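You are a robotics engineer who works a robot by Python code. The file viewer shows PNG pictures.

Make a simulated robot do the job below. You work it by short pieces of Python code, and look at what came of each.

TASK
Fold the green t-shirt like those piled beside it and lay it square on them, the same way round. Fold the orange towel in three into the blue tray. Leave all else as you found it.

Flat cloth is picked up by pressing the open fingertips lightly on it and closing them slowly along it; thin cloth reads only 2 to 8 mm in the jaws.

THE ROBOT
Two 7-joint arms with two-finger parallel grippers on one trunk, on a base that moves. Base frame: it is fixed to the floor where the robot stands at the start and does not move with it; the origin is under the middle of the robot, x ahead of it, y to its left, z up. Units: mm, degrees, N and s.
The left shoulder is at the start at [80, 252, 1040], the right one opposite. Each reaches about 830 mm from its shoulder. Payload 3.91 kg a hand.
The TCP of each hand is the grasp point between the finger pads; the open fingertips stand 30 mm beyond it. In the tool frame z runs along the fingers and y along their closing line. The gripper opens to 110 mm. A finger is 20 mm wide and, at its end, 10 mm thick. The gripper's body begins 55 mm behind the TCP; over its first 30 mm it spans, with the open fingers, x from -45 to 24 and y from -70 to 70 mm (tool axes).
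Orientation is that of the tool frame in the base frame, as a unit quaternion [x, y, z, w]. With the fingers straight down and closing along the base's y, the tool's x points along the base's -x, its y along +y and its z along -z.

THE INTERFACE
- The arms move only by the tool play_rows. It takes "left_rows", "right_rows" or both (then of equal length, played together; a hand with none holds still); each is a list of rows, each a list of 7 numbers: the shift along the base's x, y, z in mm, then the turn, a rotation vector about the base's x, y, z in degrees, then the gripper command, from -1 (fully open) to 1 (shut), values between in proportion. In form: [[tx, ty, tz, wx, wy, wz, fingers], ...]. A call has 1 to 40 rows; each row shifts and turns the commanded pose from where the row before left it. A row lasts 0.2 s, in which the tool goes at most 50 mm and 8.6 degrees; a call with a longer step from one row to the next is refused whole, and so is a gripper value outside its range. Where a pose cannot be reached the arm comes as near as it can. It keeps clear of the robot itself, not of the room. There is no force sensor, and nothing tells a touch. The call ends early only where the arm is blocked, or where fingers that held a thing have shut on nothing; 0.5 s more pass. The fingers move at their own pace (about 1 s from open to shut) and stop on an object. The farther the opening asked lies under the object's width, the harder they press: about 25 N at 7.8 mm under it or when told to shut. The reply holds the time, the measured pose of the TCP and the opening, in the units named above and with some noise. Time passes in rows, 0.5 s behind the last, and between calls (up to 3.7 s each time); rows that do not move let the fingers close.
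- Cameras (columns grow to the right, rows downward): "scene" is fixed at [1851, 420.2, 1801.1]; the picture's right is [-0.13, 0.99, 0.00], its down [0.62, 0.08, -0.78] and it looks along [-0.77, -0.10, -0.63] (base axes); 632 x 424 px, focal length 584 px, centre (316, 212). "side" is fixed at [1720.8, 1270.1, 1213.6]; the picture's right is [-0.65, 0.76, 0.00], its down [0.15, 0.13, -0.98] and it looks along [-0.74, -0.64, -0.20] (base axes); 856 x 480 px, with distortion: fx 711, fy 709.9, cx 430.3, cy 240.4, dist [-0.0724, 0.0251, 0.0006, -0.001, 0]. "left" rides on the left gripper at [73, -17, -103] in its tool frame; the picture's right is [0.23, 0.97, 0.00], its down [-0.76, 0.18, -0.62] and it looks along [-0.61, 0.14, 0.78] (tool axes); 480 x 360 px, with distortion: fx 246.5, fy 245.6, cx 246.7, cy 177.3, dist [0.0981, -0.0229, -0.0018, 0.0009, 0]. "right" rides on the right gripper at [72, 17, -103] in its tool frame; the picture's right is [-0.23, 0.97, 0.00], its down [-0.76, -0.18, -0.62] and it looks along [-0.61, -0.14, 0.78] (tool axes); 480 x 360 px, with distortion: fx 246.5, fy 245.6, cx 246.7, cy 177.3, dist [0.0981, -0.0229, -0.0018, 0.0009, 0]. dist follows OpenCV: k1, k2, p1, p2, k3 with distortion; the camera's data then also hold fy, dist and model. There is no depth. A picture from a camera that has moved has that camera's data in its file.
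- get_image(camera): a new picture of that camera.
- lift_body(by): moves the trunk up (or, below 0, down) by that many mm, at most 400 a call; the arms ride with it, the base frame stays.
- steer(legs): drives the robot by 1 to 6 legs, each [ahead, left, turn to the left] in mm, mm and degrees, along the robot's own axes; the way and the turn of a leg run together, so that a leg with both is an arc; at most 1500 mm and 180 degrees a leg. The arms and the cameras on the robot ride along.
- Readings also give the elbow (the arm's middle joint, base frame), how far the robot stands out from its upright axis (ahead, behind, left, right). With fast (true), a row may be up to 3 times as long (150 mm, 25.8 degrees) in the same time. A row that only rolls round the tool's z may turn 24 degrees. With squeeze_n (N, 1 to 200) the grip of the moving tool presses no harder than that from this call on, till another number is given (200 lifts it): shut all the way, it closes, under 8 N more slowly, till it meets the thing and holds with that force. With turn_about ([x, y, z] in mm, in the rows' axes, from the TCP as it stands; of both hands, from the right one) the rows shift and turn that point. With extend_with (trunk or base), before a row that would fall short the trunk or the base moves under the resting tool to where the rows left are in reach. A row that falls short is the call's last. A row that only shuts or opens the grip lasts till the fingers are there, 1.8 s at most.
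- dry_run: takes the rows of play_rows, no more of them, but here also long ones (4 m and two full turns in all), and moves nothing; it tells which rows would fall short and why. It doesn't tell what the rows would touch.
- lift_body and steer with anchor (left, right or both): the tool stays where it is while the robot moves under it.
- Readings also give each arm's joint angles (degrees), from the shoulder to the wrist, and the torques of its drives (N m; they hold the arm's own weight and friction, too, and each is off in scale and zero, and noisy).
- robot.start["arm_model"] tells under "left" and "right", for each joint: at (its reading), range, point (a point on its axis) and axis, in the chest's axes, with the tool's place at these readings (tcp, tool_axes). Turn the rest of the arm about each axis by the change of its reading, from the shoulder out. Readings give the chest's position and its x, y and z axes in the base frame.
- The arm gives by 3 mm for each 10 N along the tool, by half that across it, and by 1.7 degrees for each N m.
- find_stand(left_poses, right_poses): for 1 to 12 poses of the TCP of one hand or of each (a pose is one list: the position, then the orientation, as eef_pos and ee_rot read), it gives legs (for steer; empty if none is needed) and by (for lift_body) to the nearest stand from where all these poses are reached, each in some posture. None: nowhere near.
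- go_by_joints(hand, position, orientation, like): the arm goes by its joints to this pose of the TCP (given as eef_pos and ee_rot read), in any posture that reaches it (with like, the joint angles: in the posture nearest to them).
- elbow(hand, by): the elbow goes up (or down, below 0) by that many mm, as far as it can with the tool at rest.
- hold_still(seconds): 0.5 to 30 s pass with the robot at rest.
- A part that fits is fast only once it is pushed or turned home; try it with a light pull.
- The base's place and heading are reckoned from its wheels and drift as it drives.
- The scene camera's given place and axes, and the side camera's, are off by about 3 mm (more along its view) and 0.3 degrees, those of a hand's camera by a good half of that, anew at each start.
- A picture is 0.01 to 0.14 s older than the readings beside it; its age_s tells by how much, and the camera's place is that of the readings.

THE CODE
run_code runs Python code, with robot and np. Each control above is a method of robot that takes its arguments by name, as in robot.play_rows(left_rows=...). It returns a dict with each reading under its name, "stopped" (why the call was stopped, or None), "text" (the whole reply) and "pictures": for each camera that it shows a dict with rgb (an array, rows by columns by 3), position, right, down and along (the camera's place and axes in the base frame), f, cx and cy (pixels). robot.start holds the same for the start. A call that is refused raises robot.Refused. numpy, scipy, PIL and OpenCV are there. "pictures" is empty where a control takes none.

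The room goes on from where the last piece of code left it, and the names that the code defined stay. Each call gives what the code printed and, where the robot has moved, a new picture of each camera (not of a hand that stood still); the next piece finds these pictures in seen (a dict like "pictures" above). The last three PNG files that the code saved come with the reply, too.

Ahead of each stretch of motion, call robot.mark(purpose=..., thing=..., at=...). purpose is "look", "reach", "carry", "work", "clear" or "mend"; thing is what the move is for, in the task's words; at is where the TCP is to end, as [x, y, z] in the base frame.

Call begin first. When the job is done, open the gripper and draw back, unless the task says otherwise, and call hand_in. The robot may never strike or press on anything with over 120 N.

Request:
begin()

```text
The code runs in /workdir/runs/start0.
clock: 0.0
left_eef_pos: [312.2, 390.2, 1007.8]
left_ee_rot: [-0.003, 1.0, -0.003, -0.003]
left_gripper_width: 110.0
left_joint angles: [57.5, 112.4, -1.5, 132.5, 121.5, -92.8, 38.5]
left_joint torques: [4.24, 11.59, 5.56, -3.37, -0.27, 0.18, 0.15]
left_elbow: [56.8, 560.0, 1166.8]
right_eef_pos: [297.2, 17.9, 1070.6]
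right_ee_rot: [0.003, 1.0, 0.004, -0.001]
right_gripper_width: 110.0
right_joint angles: [150.3, 9.0, -72.4, 111.6, -57.1, 98.2, -70.3]
right_joint torques: [14.12, 1.36, 6.7, -3.36, 0.03, -0.05, 0.17]
right_elbow: [374.0, -276.1, 1198.0]
trunk travel left (down, up): [-302.0, 213.0]
robot x, y, heading: [1.3, -2.6, -0.0]
stands out: [450.0, 320.0, 640.0, 340.0]
chest position: [63.9, 0.1, 1051.5]
chest axes: [[0.8336, 0.0, -0.5523], [0.0, 1.0, 0.0], [0.5523, 0.0, 0.8336]]
at 0 s; pictures: scene, right, left, side
```

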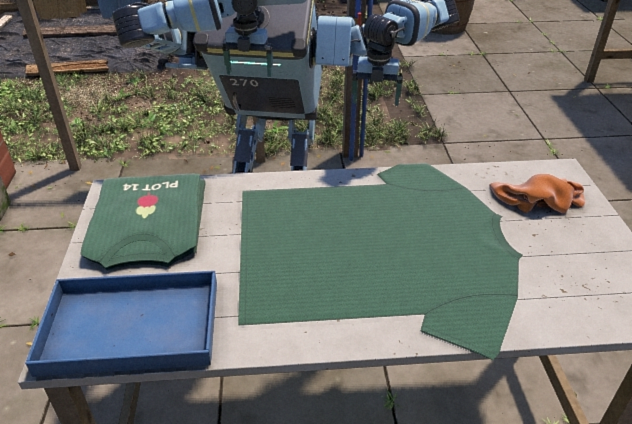

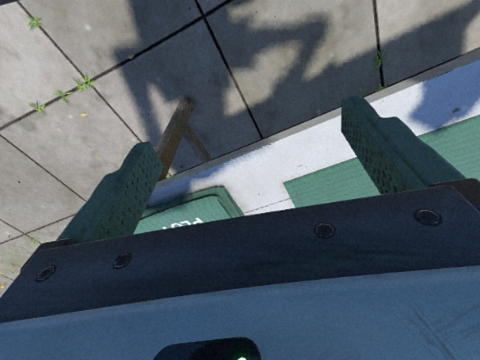

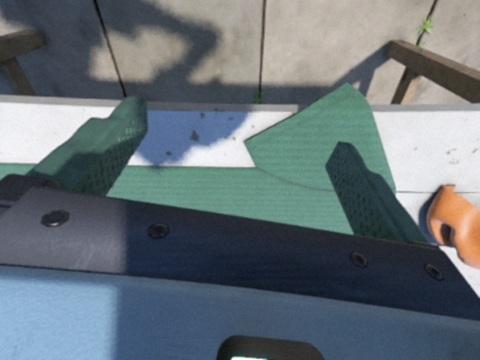

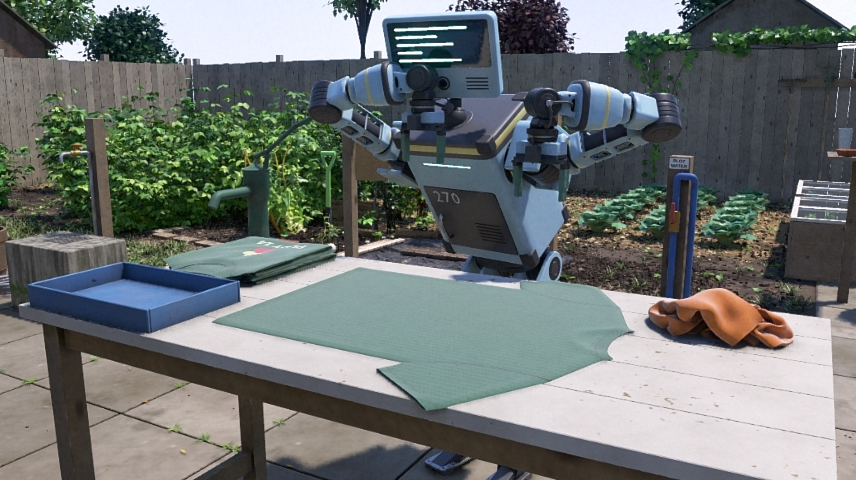

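```python
import cv2, numpy as np
from PIL import Image
S=robot.start
print(S.keys())
for k,v in S['pictures'].items():
    print(k,{a:(b if a!='rgb' else b.shape) for a,b in v.items()})
print(S['arm_model'])
def save(img,name,box=None,s=3):
    if box: img=img[box[1]:box[3],box[0]:box[2]]
    Image.fromarray(cv2.resize(img,None,fx=s,fy=s,interpolation=cv2.INTER_CUBIC)).save(name)
P0=S['pictures']
save(P0['scene']['rgb'],'a.png',(0,140,632,424),2.5)
save(P0['scene']['rgb'],'b.png',(60,160,240,290),7)
save(P0['side']['rgb'],'c.png',(140,210,380,310),6)
```

```text
dict_keys(['stopped', 'text', 'clock', 'left_eef_pos', 'left_ee_rot', 'left_gripper_width', 'left_joint angles', 'left_joint torques', 'left_elbow', 'right_eef_pos', 'right_ee_rot', 'right_gripper_width', 'right_joint angles', 'right_joint torques', 'right_elbow', 'trunk travel left (down, up)', 'robot x, y, heading', 'stands out', 'chest position', 'chest axes', 'pictures', 'arm_model'])
scene {'position': array([1851. ,  420.2, 1801.1]), 'right': array([-0.1304,  0.9915,  0.    ]), 'down': array([ 0.6215,  0.0817, -0.7792]), 'along': array([-0.7725, -0.1016, -0.6268]), 'f': 583.7, 'cx': 316.0, 'cy': 212.0, 'age_s': 0.076, 'rgb': (424, 632, 3)}
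right {'position': array([ 224.6,   36.5, 1174.9]), 'right': array([0.2329, 0.9725, 0.0066]), 'down': array([ 0.7613, -0.1866,  0.621 ]), 'along': array([ 0.6051, -0.1397, -0.7838]), 'f': 246.5, 'cx': 246.7, 'cy': 177.3, 'fy': 245.6, 'dist': array([ 0.0981, -0.0229, -0.0018,  0.0009,  0.    ]), 'model': 'radial', 'age_s': 0.042, 'rgb': (360, 480, 3)}
left {'position': array([ 240.9,  373.5, 1112.9]), 'right': array([-0.2327,  0.9726, -0.0037]), 'down': array([0.7632, 0.185 , 0.6192]), 'along': array([ 0.6029,  0.1413, -0.7852]), 'f': 246.5, 'cx': 246.7, 'cy': 177.3, 'fy': 245.6, 'dist': array([ 0.0981, -0.0229, -0.0018,  0.0009,  0.    ]), 'model': 'radial', 'age_s': 0.053, 'rgb': (360, 480, 3)}
side {'position': array([1720.8, 1270.1, 1213.6]), 'right': array([-0.6546,  0.756 ,  0.    ]), 'down': array([ 0.1501,  0.1299, -0.9801]), 'along': array([-0.741 , -0.6415, -0.1985]), 'f': 711.0, 'cx': 430.3, 'cy': 240.4, 'fy': 709.9, 'dist': array([-0.0724,  0.0251,  0.0006, -0.001 ,  0.    ]), 'model': 'radial', 'age_s': 0.073, 'rgb': (480, 856, 3)}
{'left': {'at': [57.53, 112.35, -1.54, 132.48, 121.48, -92.8, 38.51], 'range': [[-66.0, 170.0], [-23.0, 147.0], [-147.0, 147.0], [2.0, 144.0], [-164.0, 164.0], [-115.0, 115.0], [-172.0, 172.0]], 'point': [[20.0, 182.0, 0.0], [20.0, 252.0, 0.0], [-12.0, 344.3, 20.4], [-70.0, 560.1, 92.8], [-4.1, 520.1, 160.8], [127.1, 391.2, 259.9], [157.2, 390.9, 213.9]], 'axis': [[0.0, -1.0, 0.0], [0.5369, 0.0, 0.8436], [0.3208, -0.9249, -0.2042], [0.7656, 0.3801, -0.519], [-0.6279, 0.617, -0.4743], [-0.5191, -0.7861, -0.3355], [-0.5485, 0.0054, 0.8361]], 'slides': [False, False, False, False, False, False, False], 'tcp': [231.3, 390.2, 101.0], 'tool_axes': [[-0.8361, -0.0059, -0.5485], [-0.0019, 1.0, -0.0078], [0.5485, -0.0054, -0.8361]]}, 'right':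 {'at': [150.28, 8.97, -72.36, 111.6, -57.06, 98.25, -70.3], 'range': [[-66.0, 170.0], [-23.0, 147.0], [-147.0, 147.0], [2.0, 144.0], [-164.0, 164.0], [-115.0, 115.0], [-172.0, 172.0]], 'point': [[20.0, -182.0, 0.0], [20.0, -252.0, 0.0], [68.9, -267.6, 85.6], [177.3, -275.7, 293.9], [153.8, -177.9, 315.4], [79.3, 16.9, 303.7], [109.6, 17.2, 257.7]], 'axis': [[0.0, -1.0, 0.0], [0.8685, 0.0, -0.4957], [0.4896, -0.1559, 0.8579], [-0.8511, -0.2993, 0.4313], [-0.3565, 0.9326, -0.0561], [-0.7863, -0.3319, -0.5212], [0.5506, 0.0064, -0.8347]], 'slides': [False, False, False, False, False, False, False], 'tcp': [183.9, 18.1, 145.1], 'tool_axes': [[-0.8348, 0.0055, -0.5506], [0.0011, 1.0, 0.0084], [0.5506, 0.0064, -0.8347]]}}
at 0 s; pictures: a.png, b.png, c.png
```

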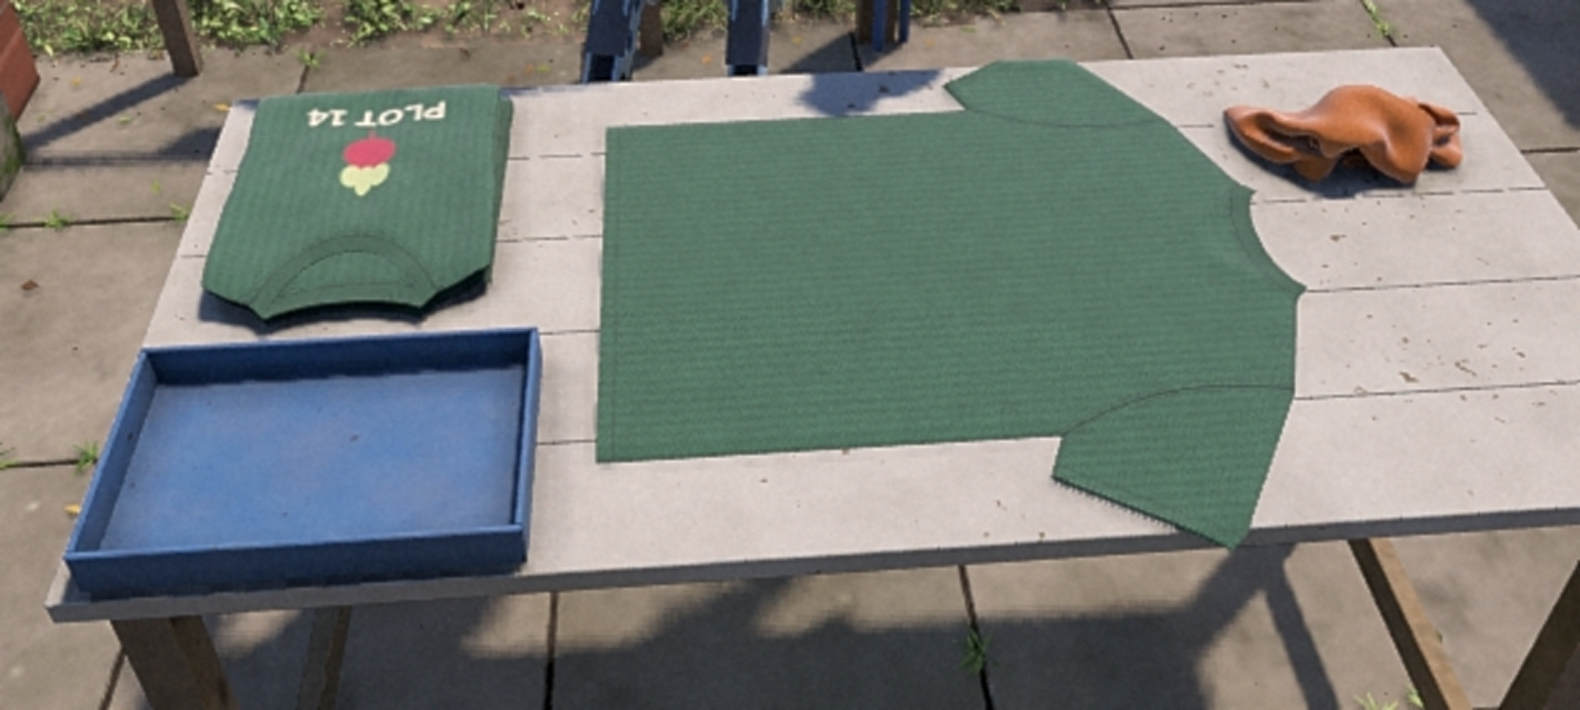

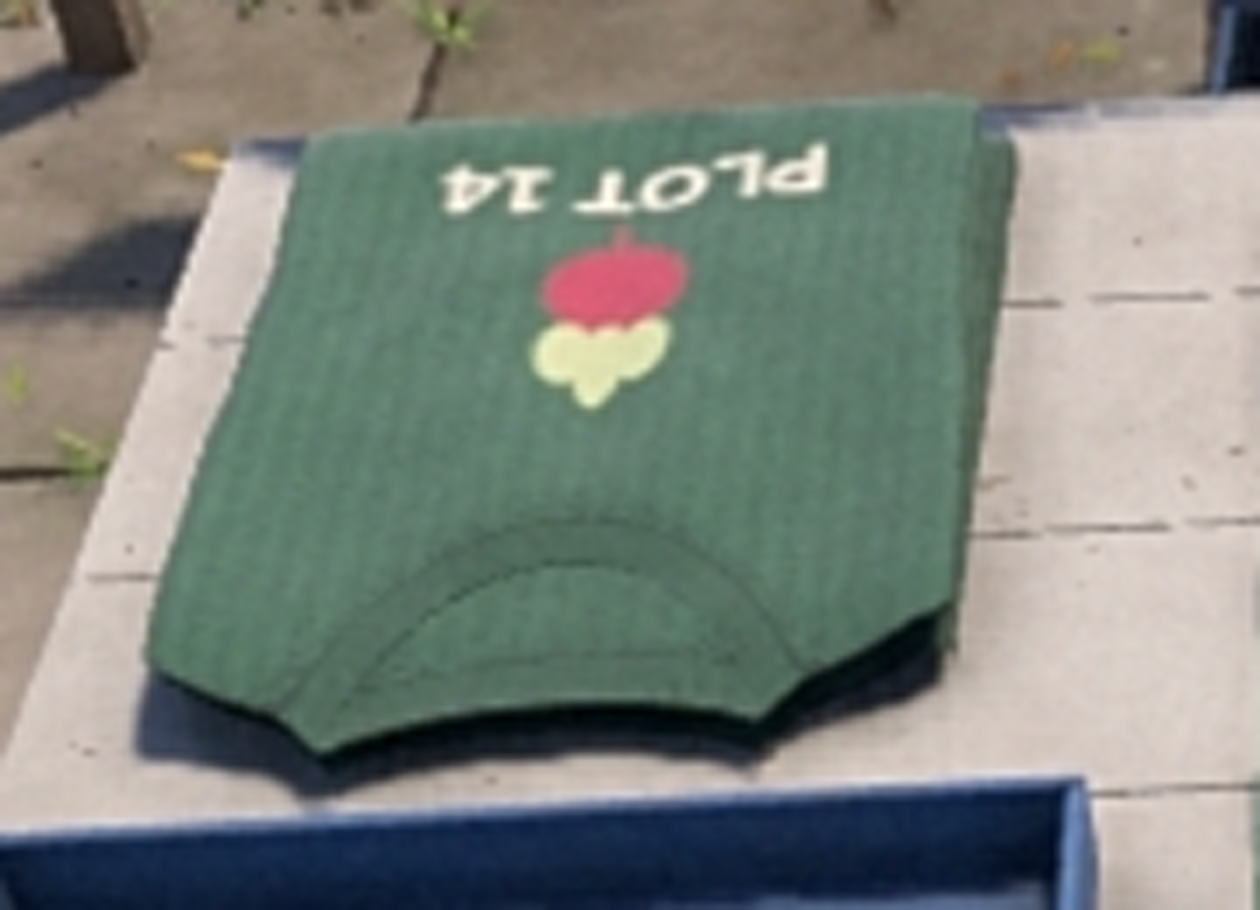

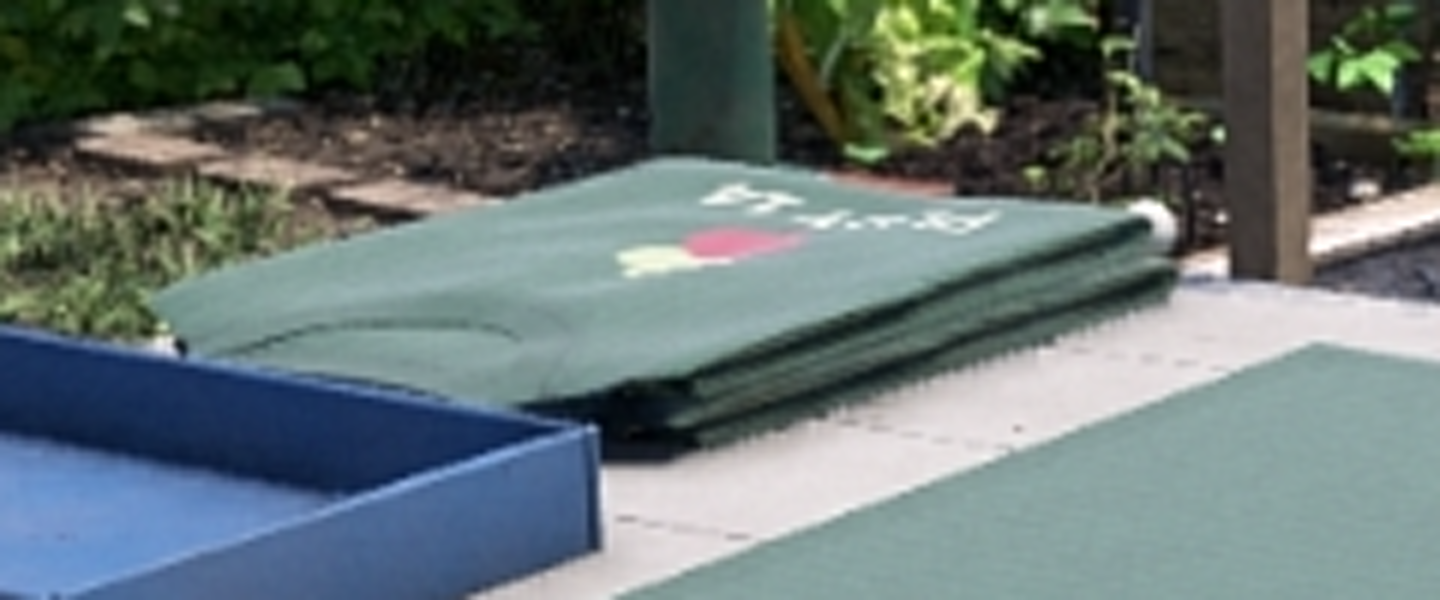

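```python
def Kd(c):
    K=np.array([[c['f'],0,c['cx']],[0,c.get('fy',c['f']),c['cy']],[0,0,1.]])
    d=np.array(c.get('dist',np.zeros(5)),float)
    return K,d
def Rm(c): return np.array([c['right'],c['down'],c['along']],float)
def ray(c,uv):
    K,d=Kd(c)
    n=cv2.undistortPoints(np.array([[uv]],float),K,d)[0,0]
    v=Rm(c).T@np.array([n[0],n[1],1]); return np.array(c['position'],float),v/np.linalg.norm(v)
def onz(c,uv,z):
    p,v=ray(c,uv); return p+v*(z-p[2])/v[2]
def proj(c,P):
    P=np.atleast_2d(np.array(P,float)); K,d=Kd(c)
    Q=(P-c['position'])@Rm(c).T
    x=Q[:,0]/Q[:,2];y=Q[:,1]/Q[:,2];r2=x*x+y*y
    f=1+d[0]*r2+d[1]*r2*r2+d[4]*r2**3
    xd=x*f+2*d[2]*x*y+d[3]*(r2+2*x*x); yd=y*f+d[2]*(r2+2*y*y)+2*d[3]*x*y
    o=np.stack([K[0,0]*xd+K[0,2],K[1,1]*yd+K[1,2]],1)
    o[(Q[:,2]<=0)|(r2>3)]=-1e4
    return o
def tri(*obs):
    A=np.zeros((3,3));b=np.zeros(3)
    for c,uv in obs:
        p,v=ray(c,uv);M=np.eye(3)-np.outer(v,v);A+=M;b+=M@p
    X=np.linalg.solve(A,b)
    return X.round(1),[np.round(proj(c,X)[0]-uv,1) for c,uv in obs]
sc,sd=P0['scene'],P0['side']
print('hem near',tri((sc,(243,191)),(sd,(359.5,267.3))))
print('hem far',tri((sc,(238.8,324.6)),(sd,(213,321.5))))
print('sleeve',tri((sc,(421,331)),(sd,(377,369))))
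print('neck1',tri((sc,(522,256)),(sd,(612,358))))
print('neck2',tri((sc,(501.5,216.5)),(sd,(634,332))))
print('tablecorner',tri((sc,(575,158.5)),(sd,(831,319))))
print('tablecorner',tri((sc,(19,381.5)),(sd,(18,306))))
print('tray',tri((sc,(215,271)),(sd,(123,262))))
print('tray',tri((sc,(215,271)),(sd,(239,281))))
print('tray',tri((sc,(210,351)),(sd,(149,310))))
print('tray',tri((sc,(57,279.5)),(sd,(123,262))))
print('tray',tri((sc,(26,362)),(sd,(28,284))))
print('pile',tri((sc,(199.5,174)),(sd,(331,245))))
print('pile',tri((sc,(104,179)),(sd,(251,236))))
print('pile',tri((sc,(81,254)),(sd,(165,259))))
print('pile',tri((sc,(195.5,246)),(sd,(255,273))))
save(sd['rgb'],'a.png',(600,260,856,380),6)
save(sc['rgb'],'b.png',(470,155,610,235),10)
save(sd['rgb'],'c.png',(0,220,660,430),2.4)
```

```text
hem near (array([562. ,  40.8, 807.7]), [array([-0.3,  0.6]), array([ 0.6, -0.5])])
hem far (array([1035.5,  142.1,  804.7]), [array([ 0.1, -0.3]), array([-0.2,  0.2])])
sleeve (array([1001.6,  539. ,  805.3]), [array([ 0.2, -0.4]), array([-0.4,  0.4])])
neck1 (array([727.5, 791.2, 805.3]), [array([ 0.4, -0.7]), array([-0.8,  0.9])])
neck2 (array([574.2, 758.2, 802.9]), [array([ 0.1, -0.1]), array([-0.1,  0.1])])
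tablecorner (array([ 252.9, 1016.2,  801.2]), [array([ 0.1, -0.1]), array([-0.1,  0.1])])
tablecorner (array([1236.4, -262.7,  800.4]), [array([-0.5,  0.9]), array([ 0.8, -0.5])])
tray (array([1132.8,  114.2,  977.6]), [array([-10.1,  31.2]), array([ 26.1, -25.6])])
tray (array([920.5,  61.7, 846.2]), [array([ 0.1, -0.1]), array([-0.1,  0.1])])
tray (array([1143.5,  111.8,  845.6]), [array([ 0.1, -0.3]), array([-0.3,  0.3])])
tray (array([ 995.4, -288.7,  845.9]), [array([-0.2,  0.3]), array([ 0.3, -0.2])])
tray (array([1220.2, -240.8,  847.2]), [array([-0.3,  0.5]), array([ 0.5, -0.3])])
pile (array([540.5, -87.7, 841.2]), [array([-0.1,  0.1]), array([ 0.2, -0.1])])
pile (array([ 601.2, -347.6,  841.2]), [array([-0.3,  0.5]), array([ 0.5, -0.4])])
pile (array([ 897.4, -278.6,  837. ]), [array([ 0. , -0.1]), array([-0. ,  0.1])])
pile (array([828.3, -14.1, 832.9]), [array([ 0.1, -0.2]), array([-0.2,  0.2])])
at 0 s; pictures: a.png, b.png, c.png
```

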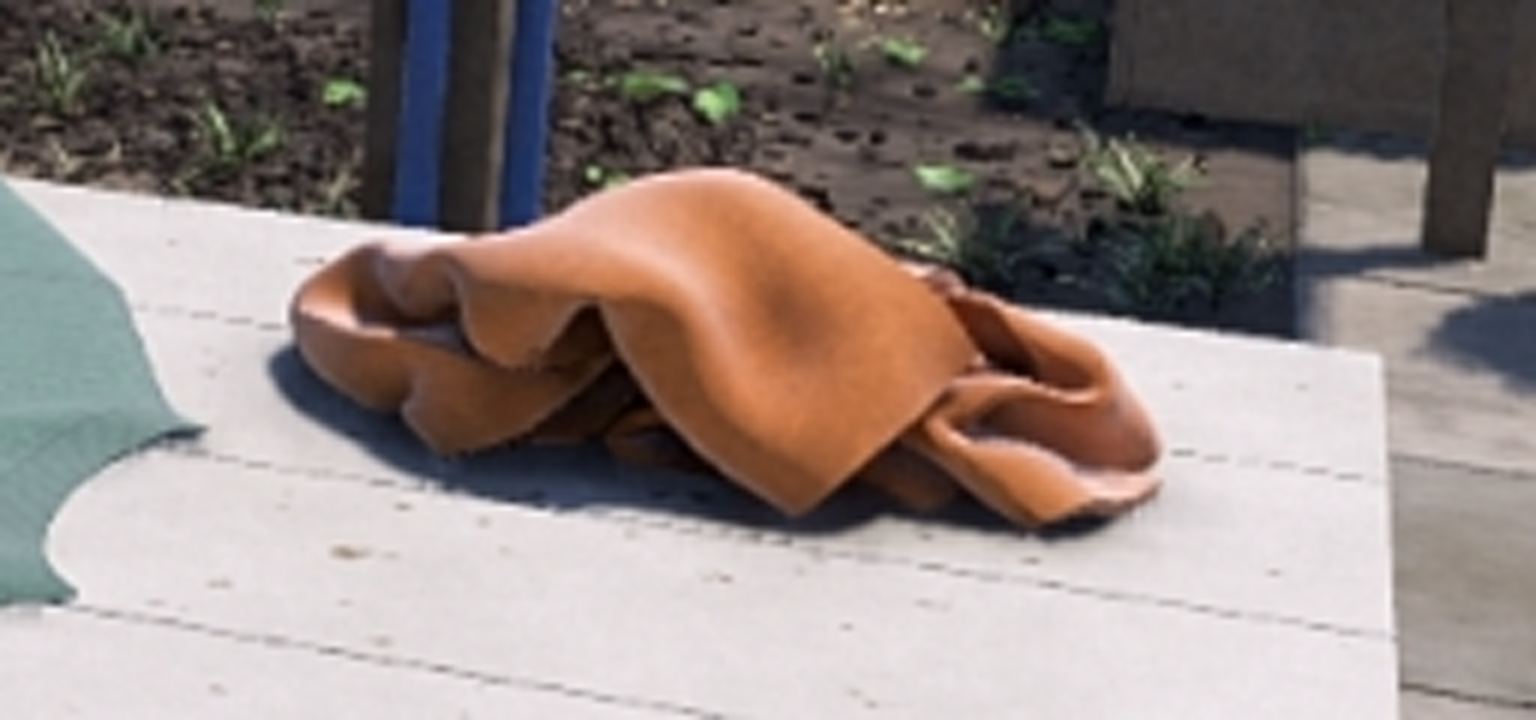

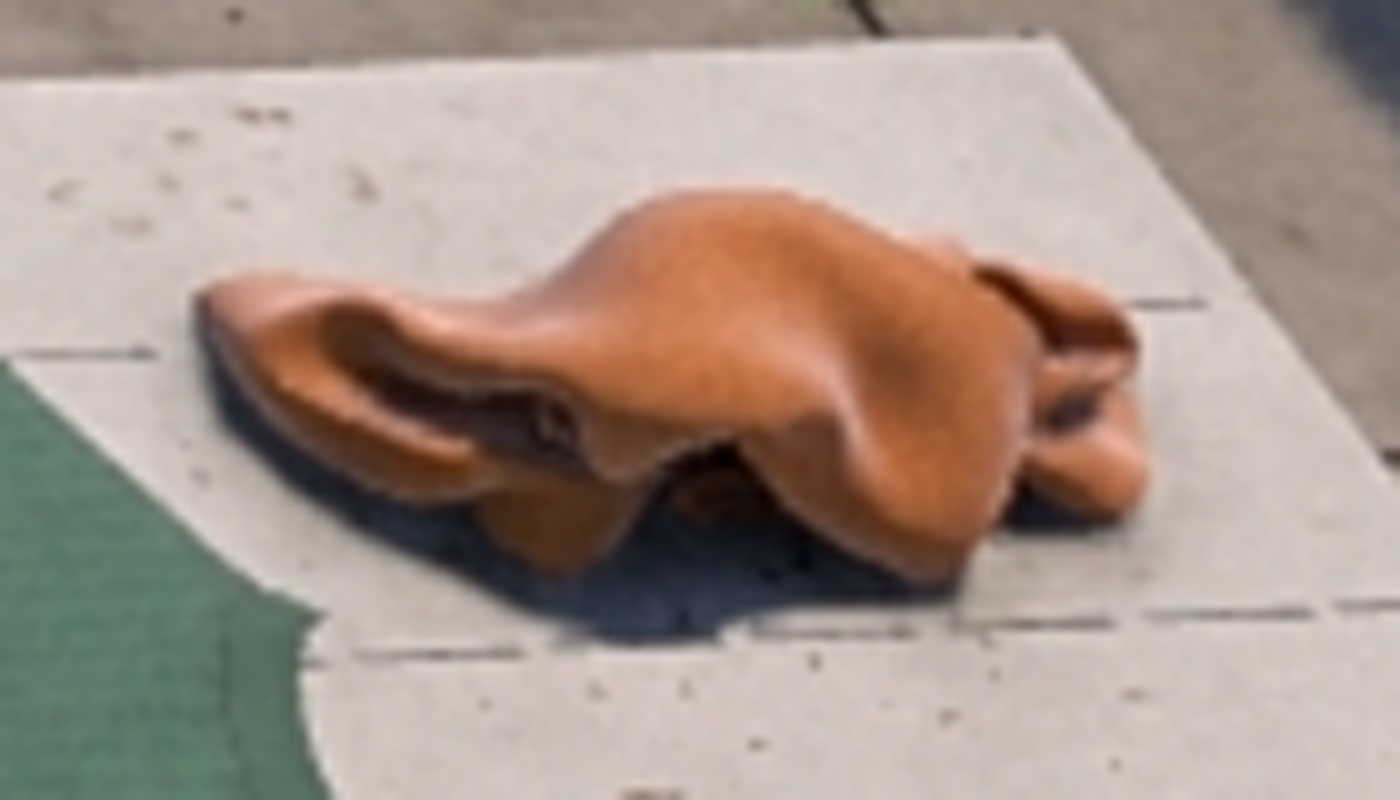

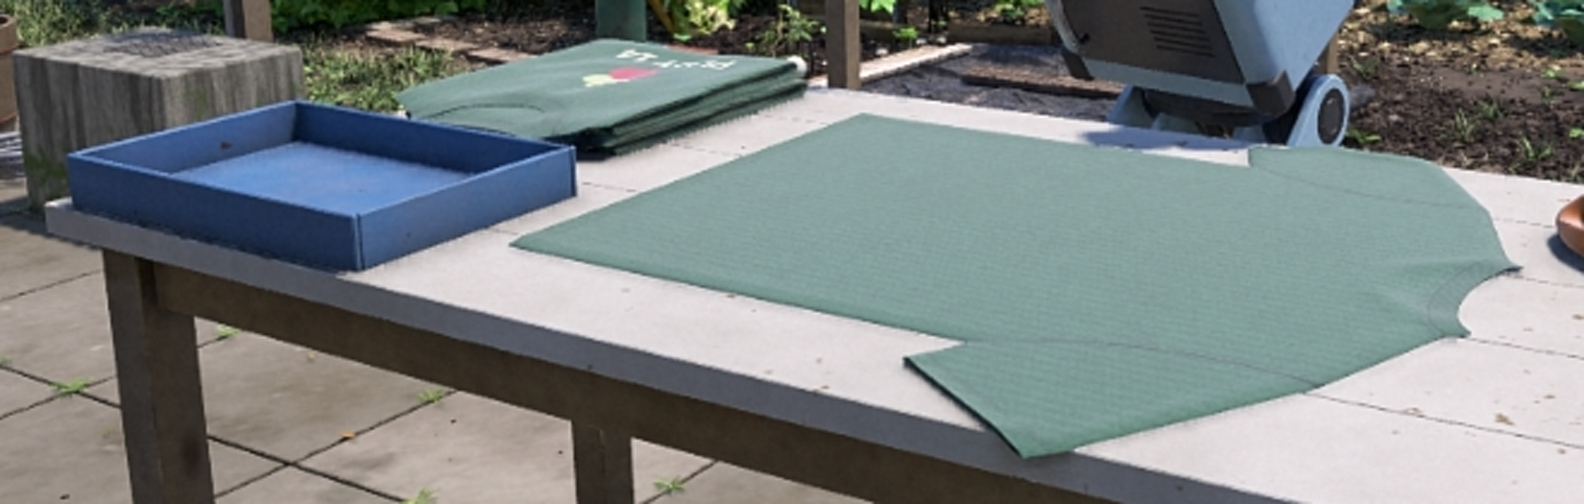

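```python
ZT=801.
a=onz(sc,(575,158.5),ZT); b=onz(sc,(93,180.5),ZT); c=onz(sc,(19,381.5),ZT); d=onz(sc,(631,341),ZT)
print(a,b,c,d)
print(np.degrees(np.arctan2(b[0]-a[0],a[1]-b[1])),np.degrees(np.arctan2(c[1]-b[1],c[0]-b[0])),np.degrees(np.arctan2(c[0]-d[0],d[1]-c[1])))
TH=np.radians(12.2)
U=np.array([np.cos(TH),np.sin(TH),0]);V=np.array([-np.sin(TH),np.cos(TH),0]);Z=np.array([0,0,1.])
def W(u,v,z): return u*U+v*V+z*Z
def T(p): p=np.array(p,float); return np.array([p@U,p@V,p[2]])
def top(c,name=None,z=804,ur=(350,1250),vr=(-600,1000),s=1.0,marks=(),grid=100):
    # picture: up = +u (away from robot), left = +v
    us=np.arange(ur[1],ur[0],-1/s); vs=np.arange(vr[1],vr[0],-1/s)
    vv,uu=np.meshgrid(vs,us)
    P=uu.reshape(-1,1)*U+vv.reshape(-1,1)*V+z*Z
    m=proj(c,P).reshape(len(us),len(vs),2).astype(np.float32)
    im=cv2.remap(c['rgb'],m[...,0],m[...,1],cv2.INTER_CUBIC)
    ov=im.copy()
    if grid:
        for u in range(int(np.ceil(ur[0]/grid))*grid,ur[1],grid):
            y=int((ur[1]-u)*s); cv2.line(ov,(0,y),(im.shape[1],y),(255,255,0),1); cv2.putText(im,str(u),(2,y-2),0,0.5,(255,0,0),1); cv2.putText(ov,str(u),(2,y-2),0,0.5,(255,0,0),1)
        for v in range(int(np.ceil(vr[0]/grid))*grid,vr[1],grid):
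            x=int((vr[1]-v)*s); cv2.line(ov,(x,0),(x,im.shape[0]),(255,255,0),1); cv2.putText(im,str(v),(x+2,14),0,0.5,(255,0,0),1); cv2.putText(ov,str(v),(x+2,14),0,0.5,(255,0,0),1)
        im=cv2.addWeighted(im,0.65,ov,0.35,0)
    for mk in marks: cv2.circle(im,(int((vr[1]-mk[1])*s),int((ur[1]-mk[0])*s)),4,(255,0,255),1)
    if name: Image.fromarray(im).save(name)
    return im
for p in (a,b,c,d): print(T(p))
top(sc,'a.png');top(sd,'b.png');top(sc,'c.png',z=840,ur=(400,1200),vr=(-600,0),s=1.5,grid=50)
```

```text
[ 253.15204974 1015.99662342  801.        ] [ 557.63142578 -408.96801838  801.        ] [1234.72617739 -262.54677477  801.        ] [967.91760711 985.37058706 801.        ]
12.061299909955046 12.202277801473349 12.068315356016942
[462.14011673 939.55394289 801.        ]
[ 458.61273547 -517.57318897  801.        ]
[1151.35834714 -517.54564877  801.        ]
[1154.29129229  758.57188225  801.        ]
at 0 s; pictures: a.png, b.png, c.png
```

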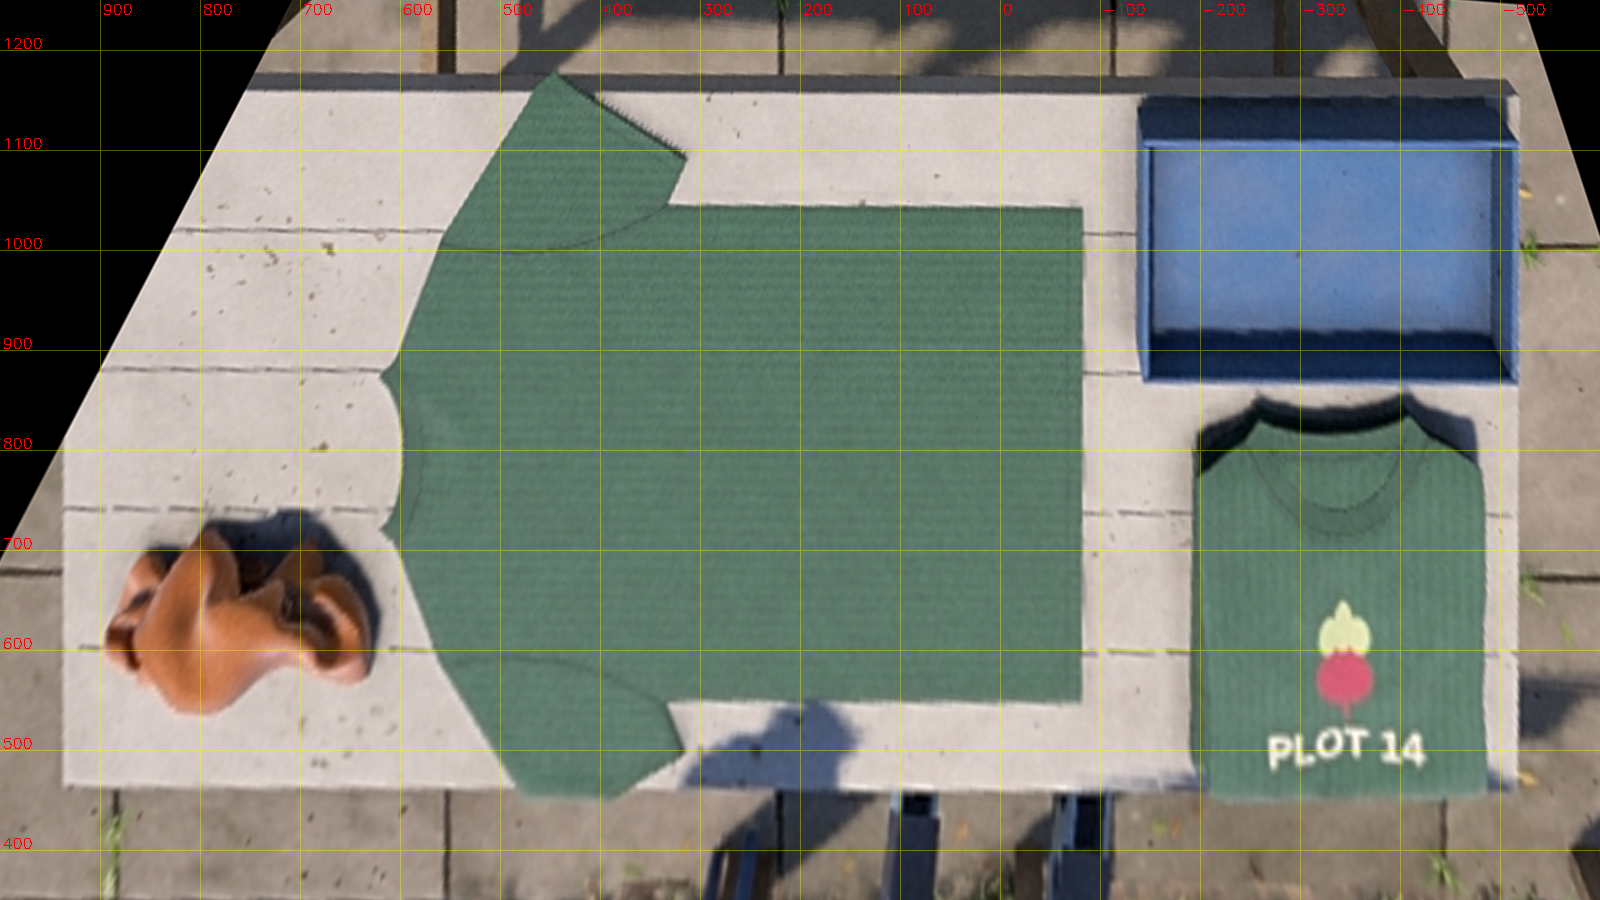

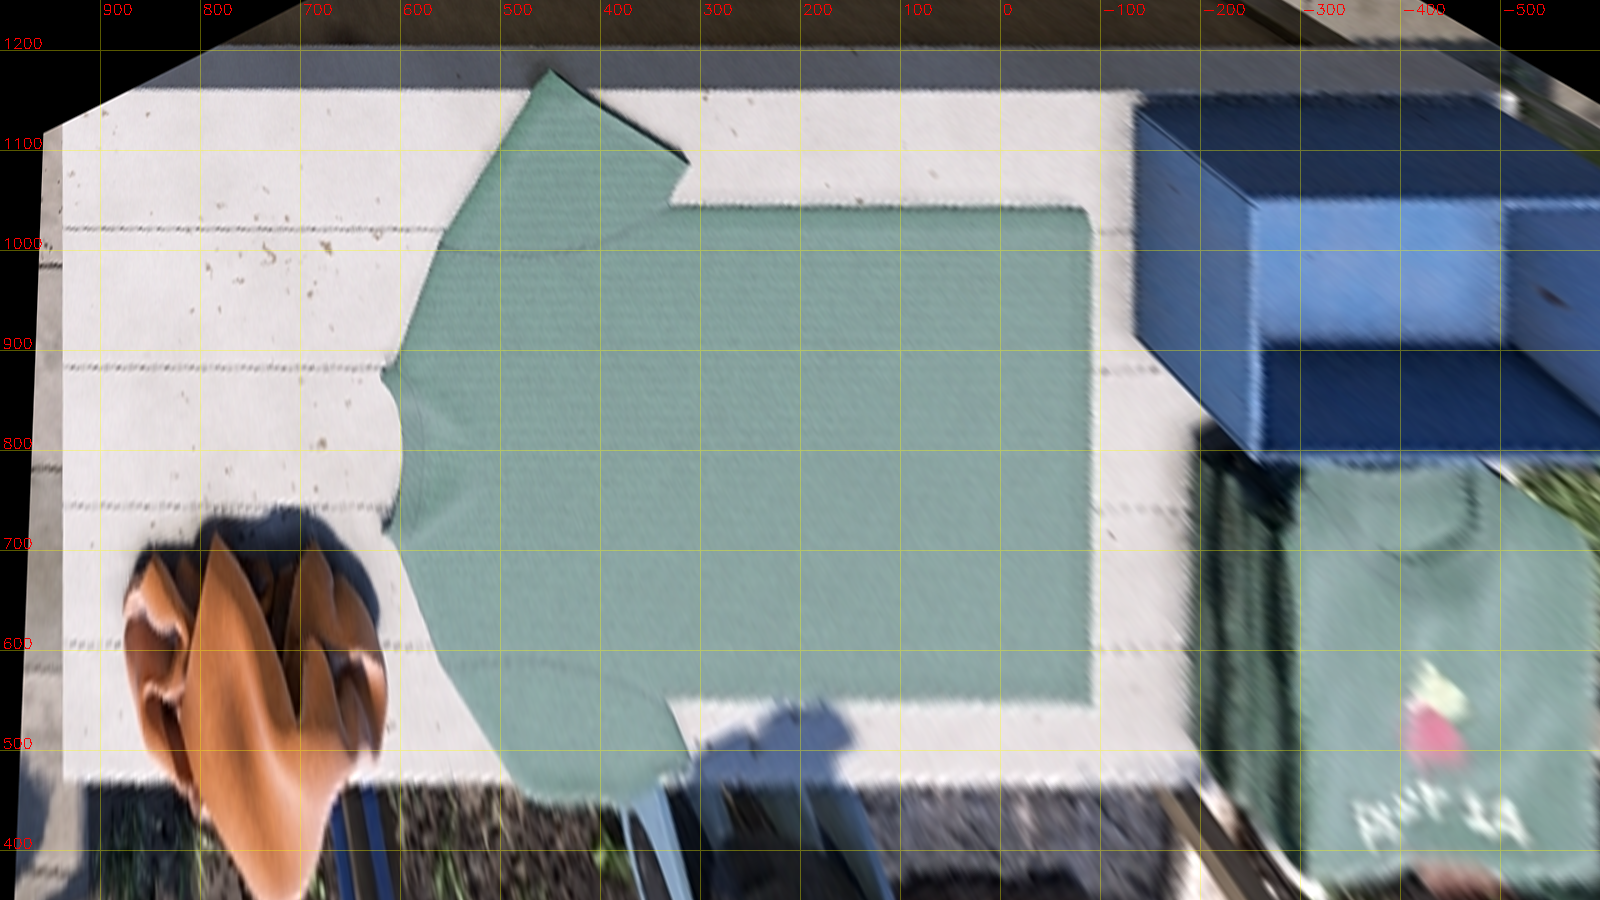

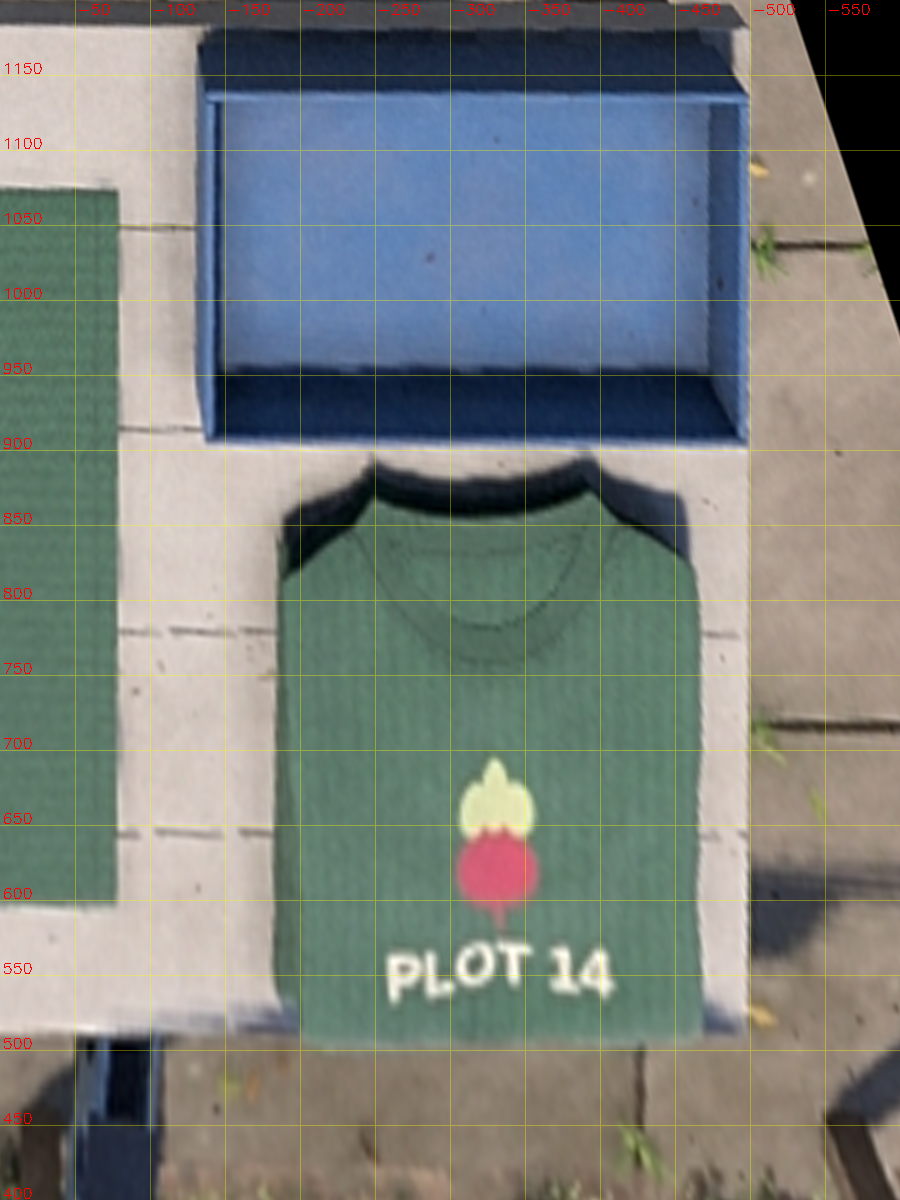

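```python
from scipy.spatial.transform import Rotation as Rot
print([m for m in dir(robot) if not m.startswith('_')])
save(sd['rgb'],'a.png',(280,0,720,480),2.5)
save(sc['rgb'],'b.png',(0,0,632,424),2.4)
def ori(yaw=0,tilt=0,tdir=0):
    # yaw (deg, table frame): 0 = closing along v, camera toward the robot. tilt: fingertips lean toward table direction tdir
    R0=Rot.from_quat([0,1,0,0])
    R=Rot.from_rotvec(Z*(TH+np.radians(yaw)))*R0
    d=np.cos(np.radians(tdir))*U+np.sin(np.radians(tdir))*V
    ax=np.cross(-Z,d)
    return Rot.from_rotvec(ax*np.radians(tilt))*R
def pose(u,v,z,R): return list(W(u,v,z))+list(R.as_quat())
for u in (600,800,900,1000,1050,1100):
  for t in (0,30):
    r=robot.find_stand(left_poses=[pose(u,480,831,ori(0,t))],right_poses=[pose(u,-20,831,ori(0,t))])
    print(u,t,r['text'] if isinstance(r,dict) else r)
```

```text
['Refused', 'start']
600 0 legs: [[150.0, 0.0, 0.0]]
by: 0.0
600 30 legs: [[0.0, 75.0, 0.0]]
by: 0.0
800 0 legs: [[225.0, 225.0, 0.0]]
by: 0.0
800 30 legs: [[225.0, 75.0, 0.0]]
by: 0.0
900 0 legs: [[300.0, 300.0, 0.0]]
by: 0.0
900 30 legs: [[300.0, 150.0, 0.0]]
by: 0.0
1000 0 legs: [[375.0, 225.0, 0.0], [0.0, 0.0, 15.0]]
by: 100.0
1000 30 legs: [[300.0, 225.0, 0.0], [0.0, 0.0, 15.0]]
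by: 0.0
1050 0 legs: [[1200.0, 375.0, 0.0], [0.0, 0.0, 15.0]]
by: -300.0
1050 30 legs: [[375.0, 225.0, 0.0], [0.0, 0.0, 15.0]]
by: 100.0
1100 0 legs: [[1200.0, 525.0, 0.0]]
by: -300.0
1100 30 legs: [[375.0, 225.0, 0.0], [0.0, 0.0, 15.0]]
by: 100.0
at 0 s; pictures: scene, side, a.png, b.png
```

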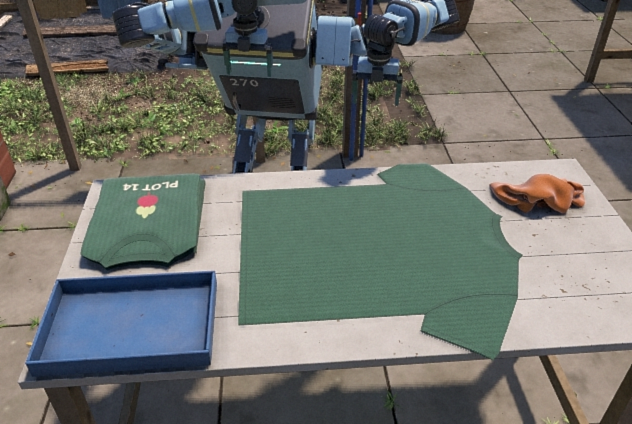

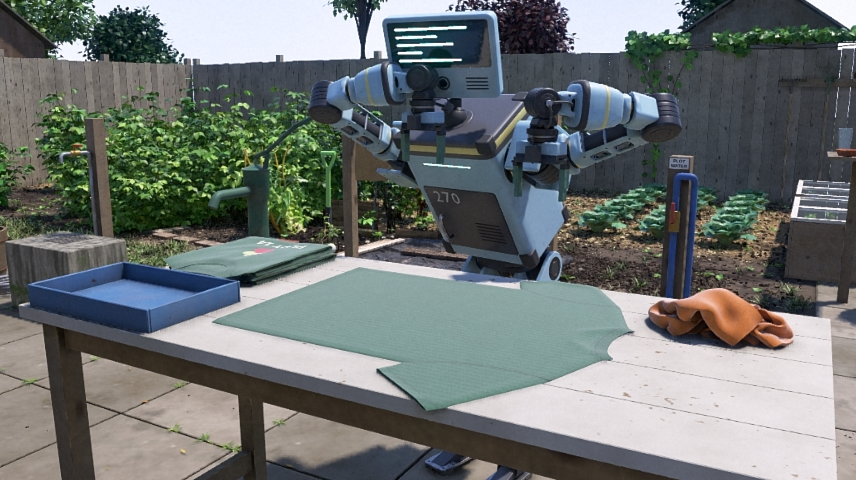

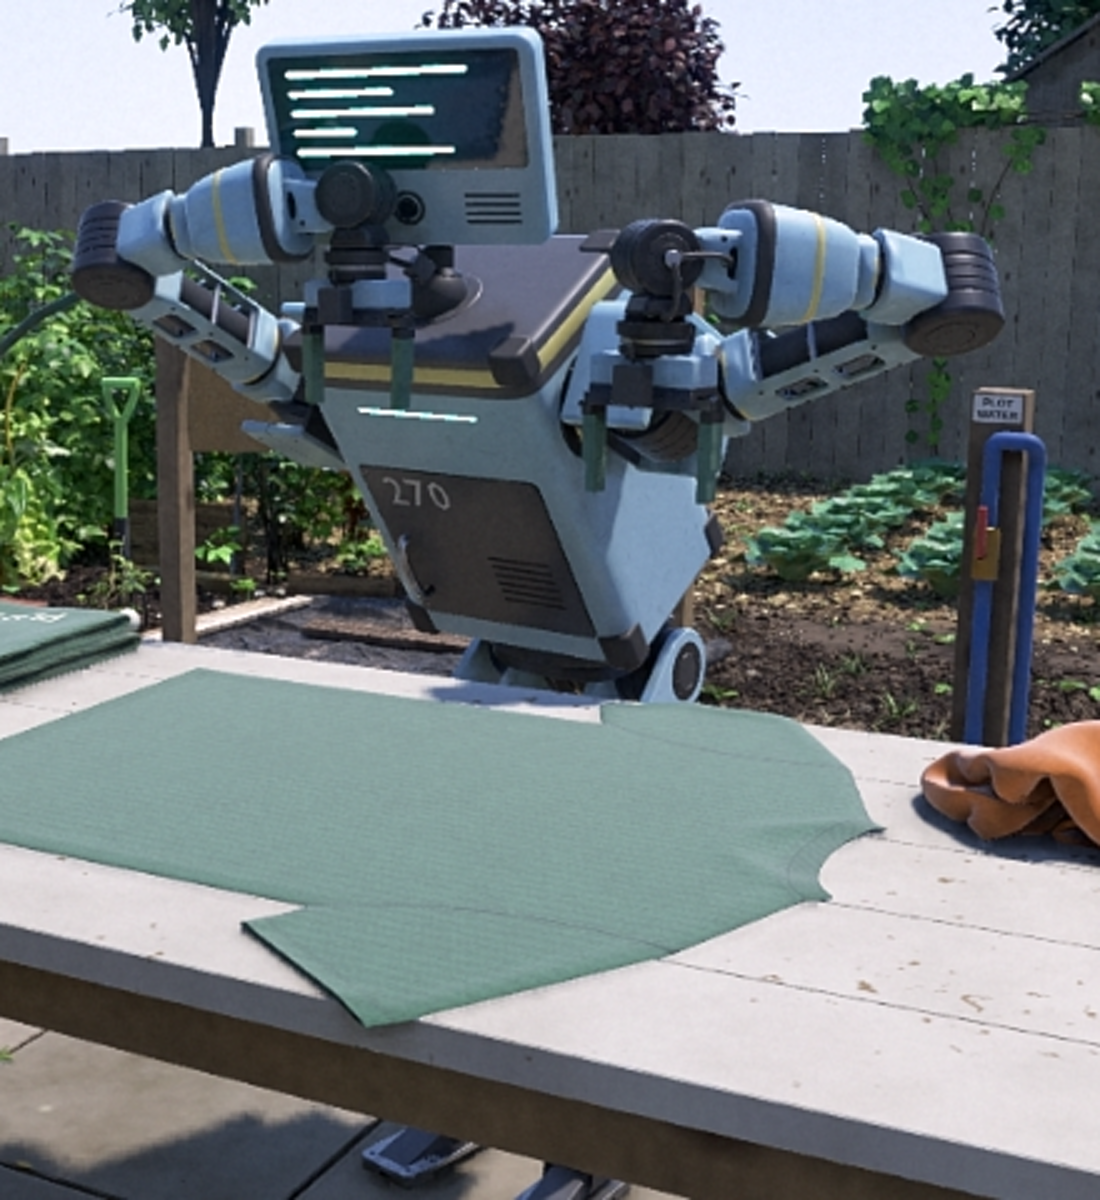

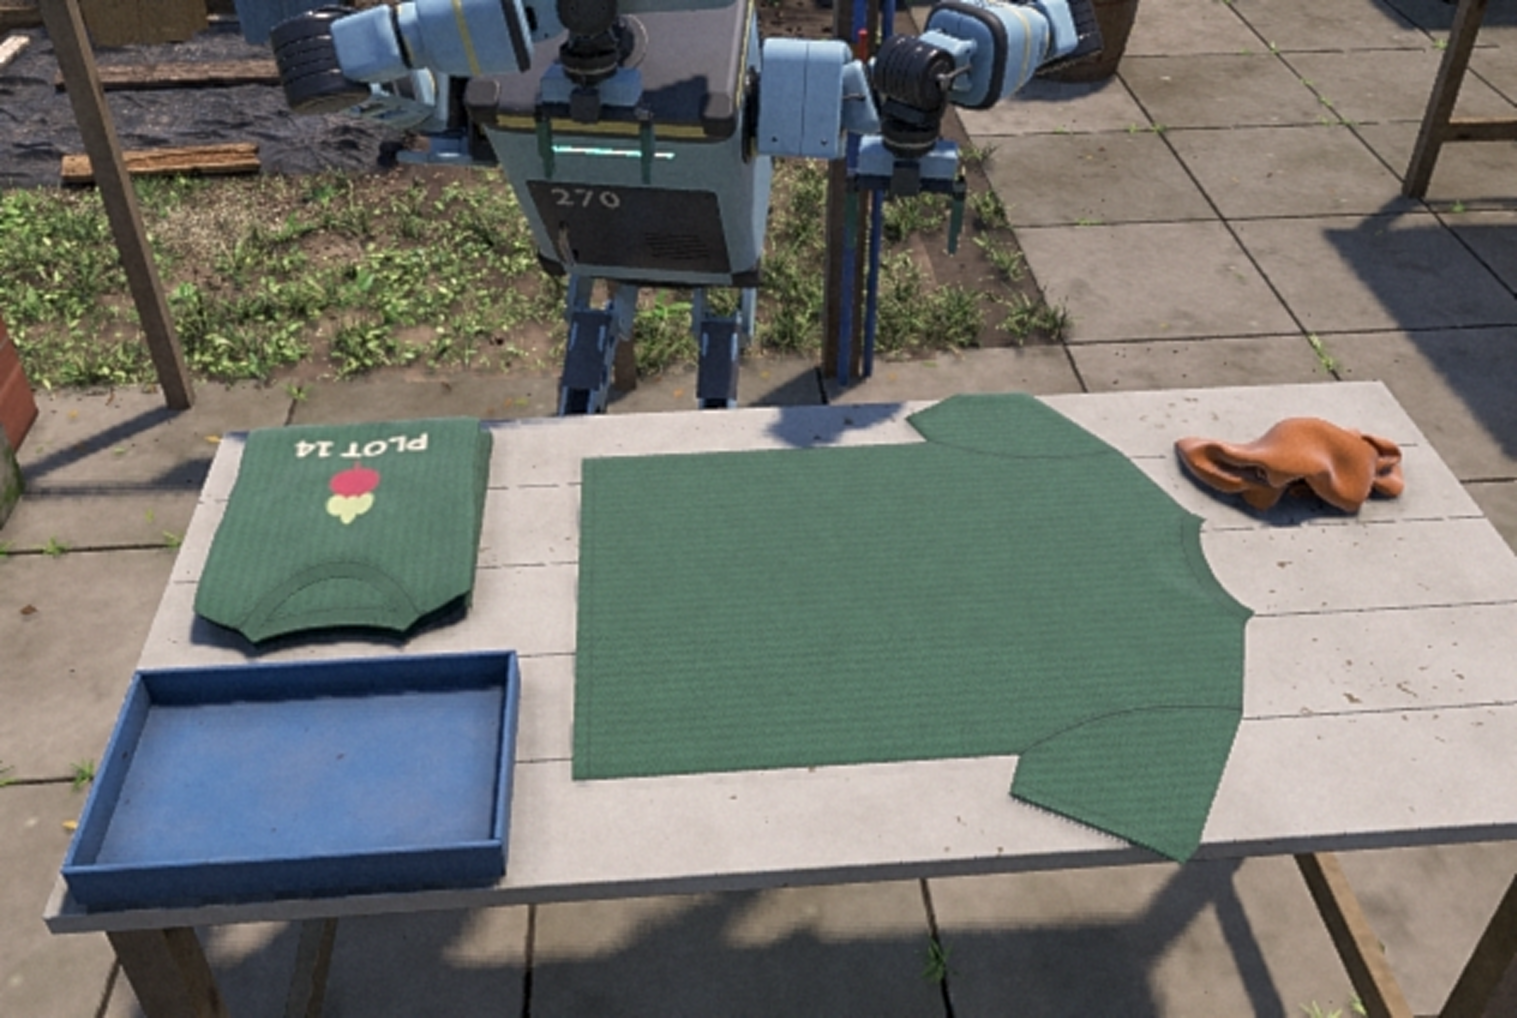

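```python
print('belly L',tri((sc,(310,116)),(sd,(529,263))))
print('belly R',tri((sc,(231,112)),(sd,(449,247))))
print('chest top L',tri((sc,(300,53)),(sd,(486,146))))
print('chest top R',tri((sc,(200,40)),(sd,(398,137))))
print('panel corner',tri((sc,(303,112)),(sd,(517,254))))
print('fingertip L', tri((sc,(397,105)),(sd,(562,200))))
print('fingertip R', tri((sc,(229,73)),(sd,(406,162))),tri((sc,(269,76)),(sd,(441,164))))
for uv in [(436,466),(447,473),(470,462),(500,470)]: print(onz(sd,uv,20))
for uv in [(297,135),(297,168),(245,135),(243,170)]:
    p,v=ray(sc,uv); yy=110 if uv[0]>270 else -110; print(p+v*(yy-p[1])/v[1])
print('post',onz(sc,(353,162),0),T(onz(sc,(353,162),0)),'post2',T(onz(sc,(75,169),0)),'bench leg',T(onz(sc,(590,81),0)))
# table legs
print(T(tri((sc,(62,390)),(sd,(62,330)))[0]))
save(sd['rgb'],'a.png',(0,280,600,480),2.6)
save(P0['right']['rgb'],'b.png',None,2.5);save(P0['left']['rgb'],'c.png',None,2.5)
```

```text
belly L (array([-20. , 151.2, 731.4]), [array([-0.2,  0.3]), array([ 0.4, -0.4])])
belly R (array([   3.8, -137.9,  742.1]), [array([ 0.1, -0.1]), array([-0.1,  0.1])])
chest top L (array([ 220.9,  160.1, 1084.9]), [array([ 0.7, -1.3]), array([-1. ,  1.2])])
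chest top R (array([ 223. , -146.7, 1102.7]), [array([-0.5,  0.9]), array([ 0.7, -0.8])])
panel corner (array([ 10.7, 129.5, 761.9]), [array([-0.4,  0.7]), array([ 0.7, -0.7])])
fingertip L (array([325.6, 455.7, 985.2]), [array([ 0.1, -0.1]), array([-0. ,  0.1])])
fingertip R (array([ 303.2,  -42.7, 1041.3]), [array([-0.3,  0.5]), array([ 0.5, -0.5])]) (array([ 302. ,   78.1, 1041.2]), [array([ 0.1, -0.2]), array([-0.1,  0.2])])
[  92.91561117 -114.02326965   20.        ]
[103.8670763 -57.8441263  20.       ]
[ -1.15922683 -45.10346363  20.        ]
[-23.35634574  61.65740023  20.        ]
[ 27.6918116  110.         677.38191629]
[ 45.38541181 110.         542.73071276]
[ -57.47280966 -110.          608.60112763]
[  16.5285119  -110.          493.84806308]
post [-831.10921808  273.07529872    0.        ] [-754.63177772  442.54212365    0.        ] post2 [ -811.04629189 -1067.8553527      0.        ] bench leg [-1602.01060036  2185.02193334     0.        ]
[1121.25887304 -450.31987478  741.9       ]
at 0 s; pictures: a.png, b.png, c.png
```

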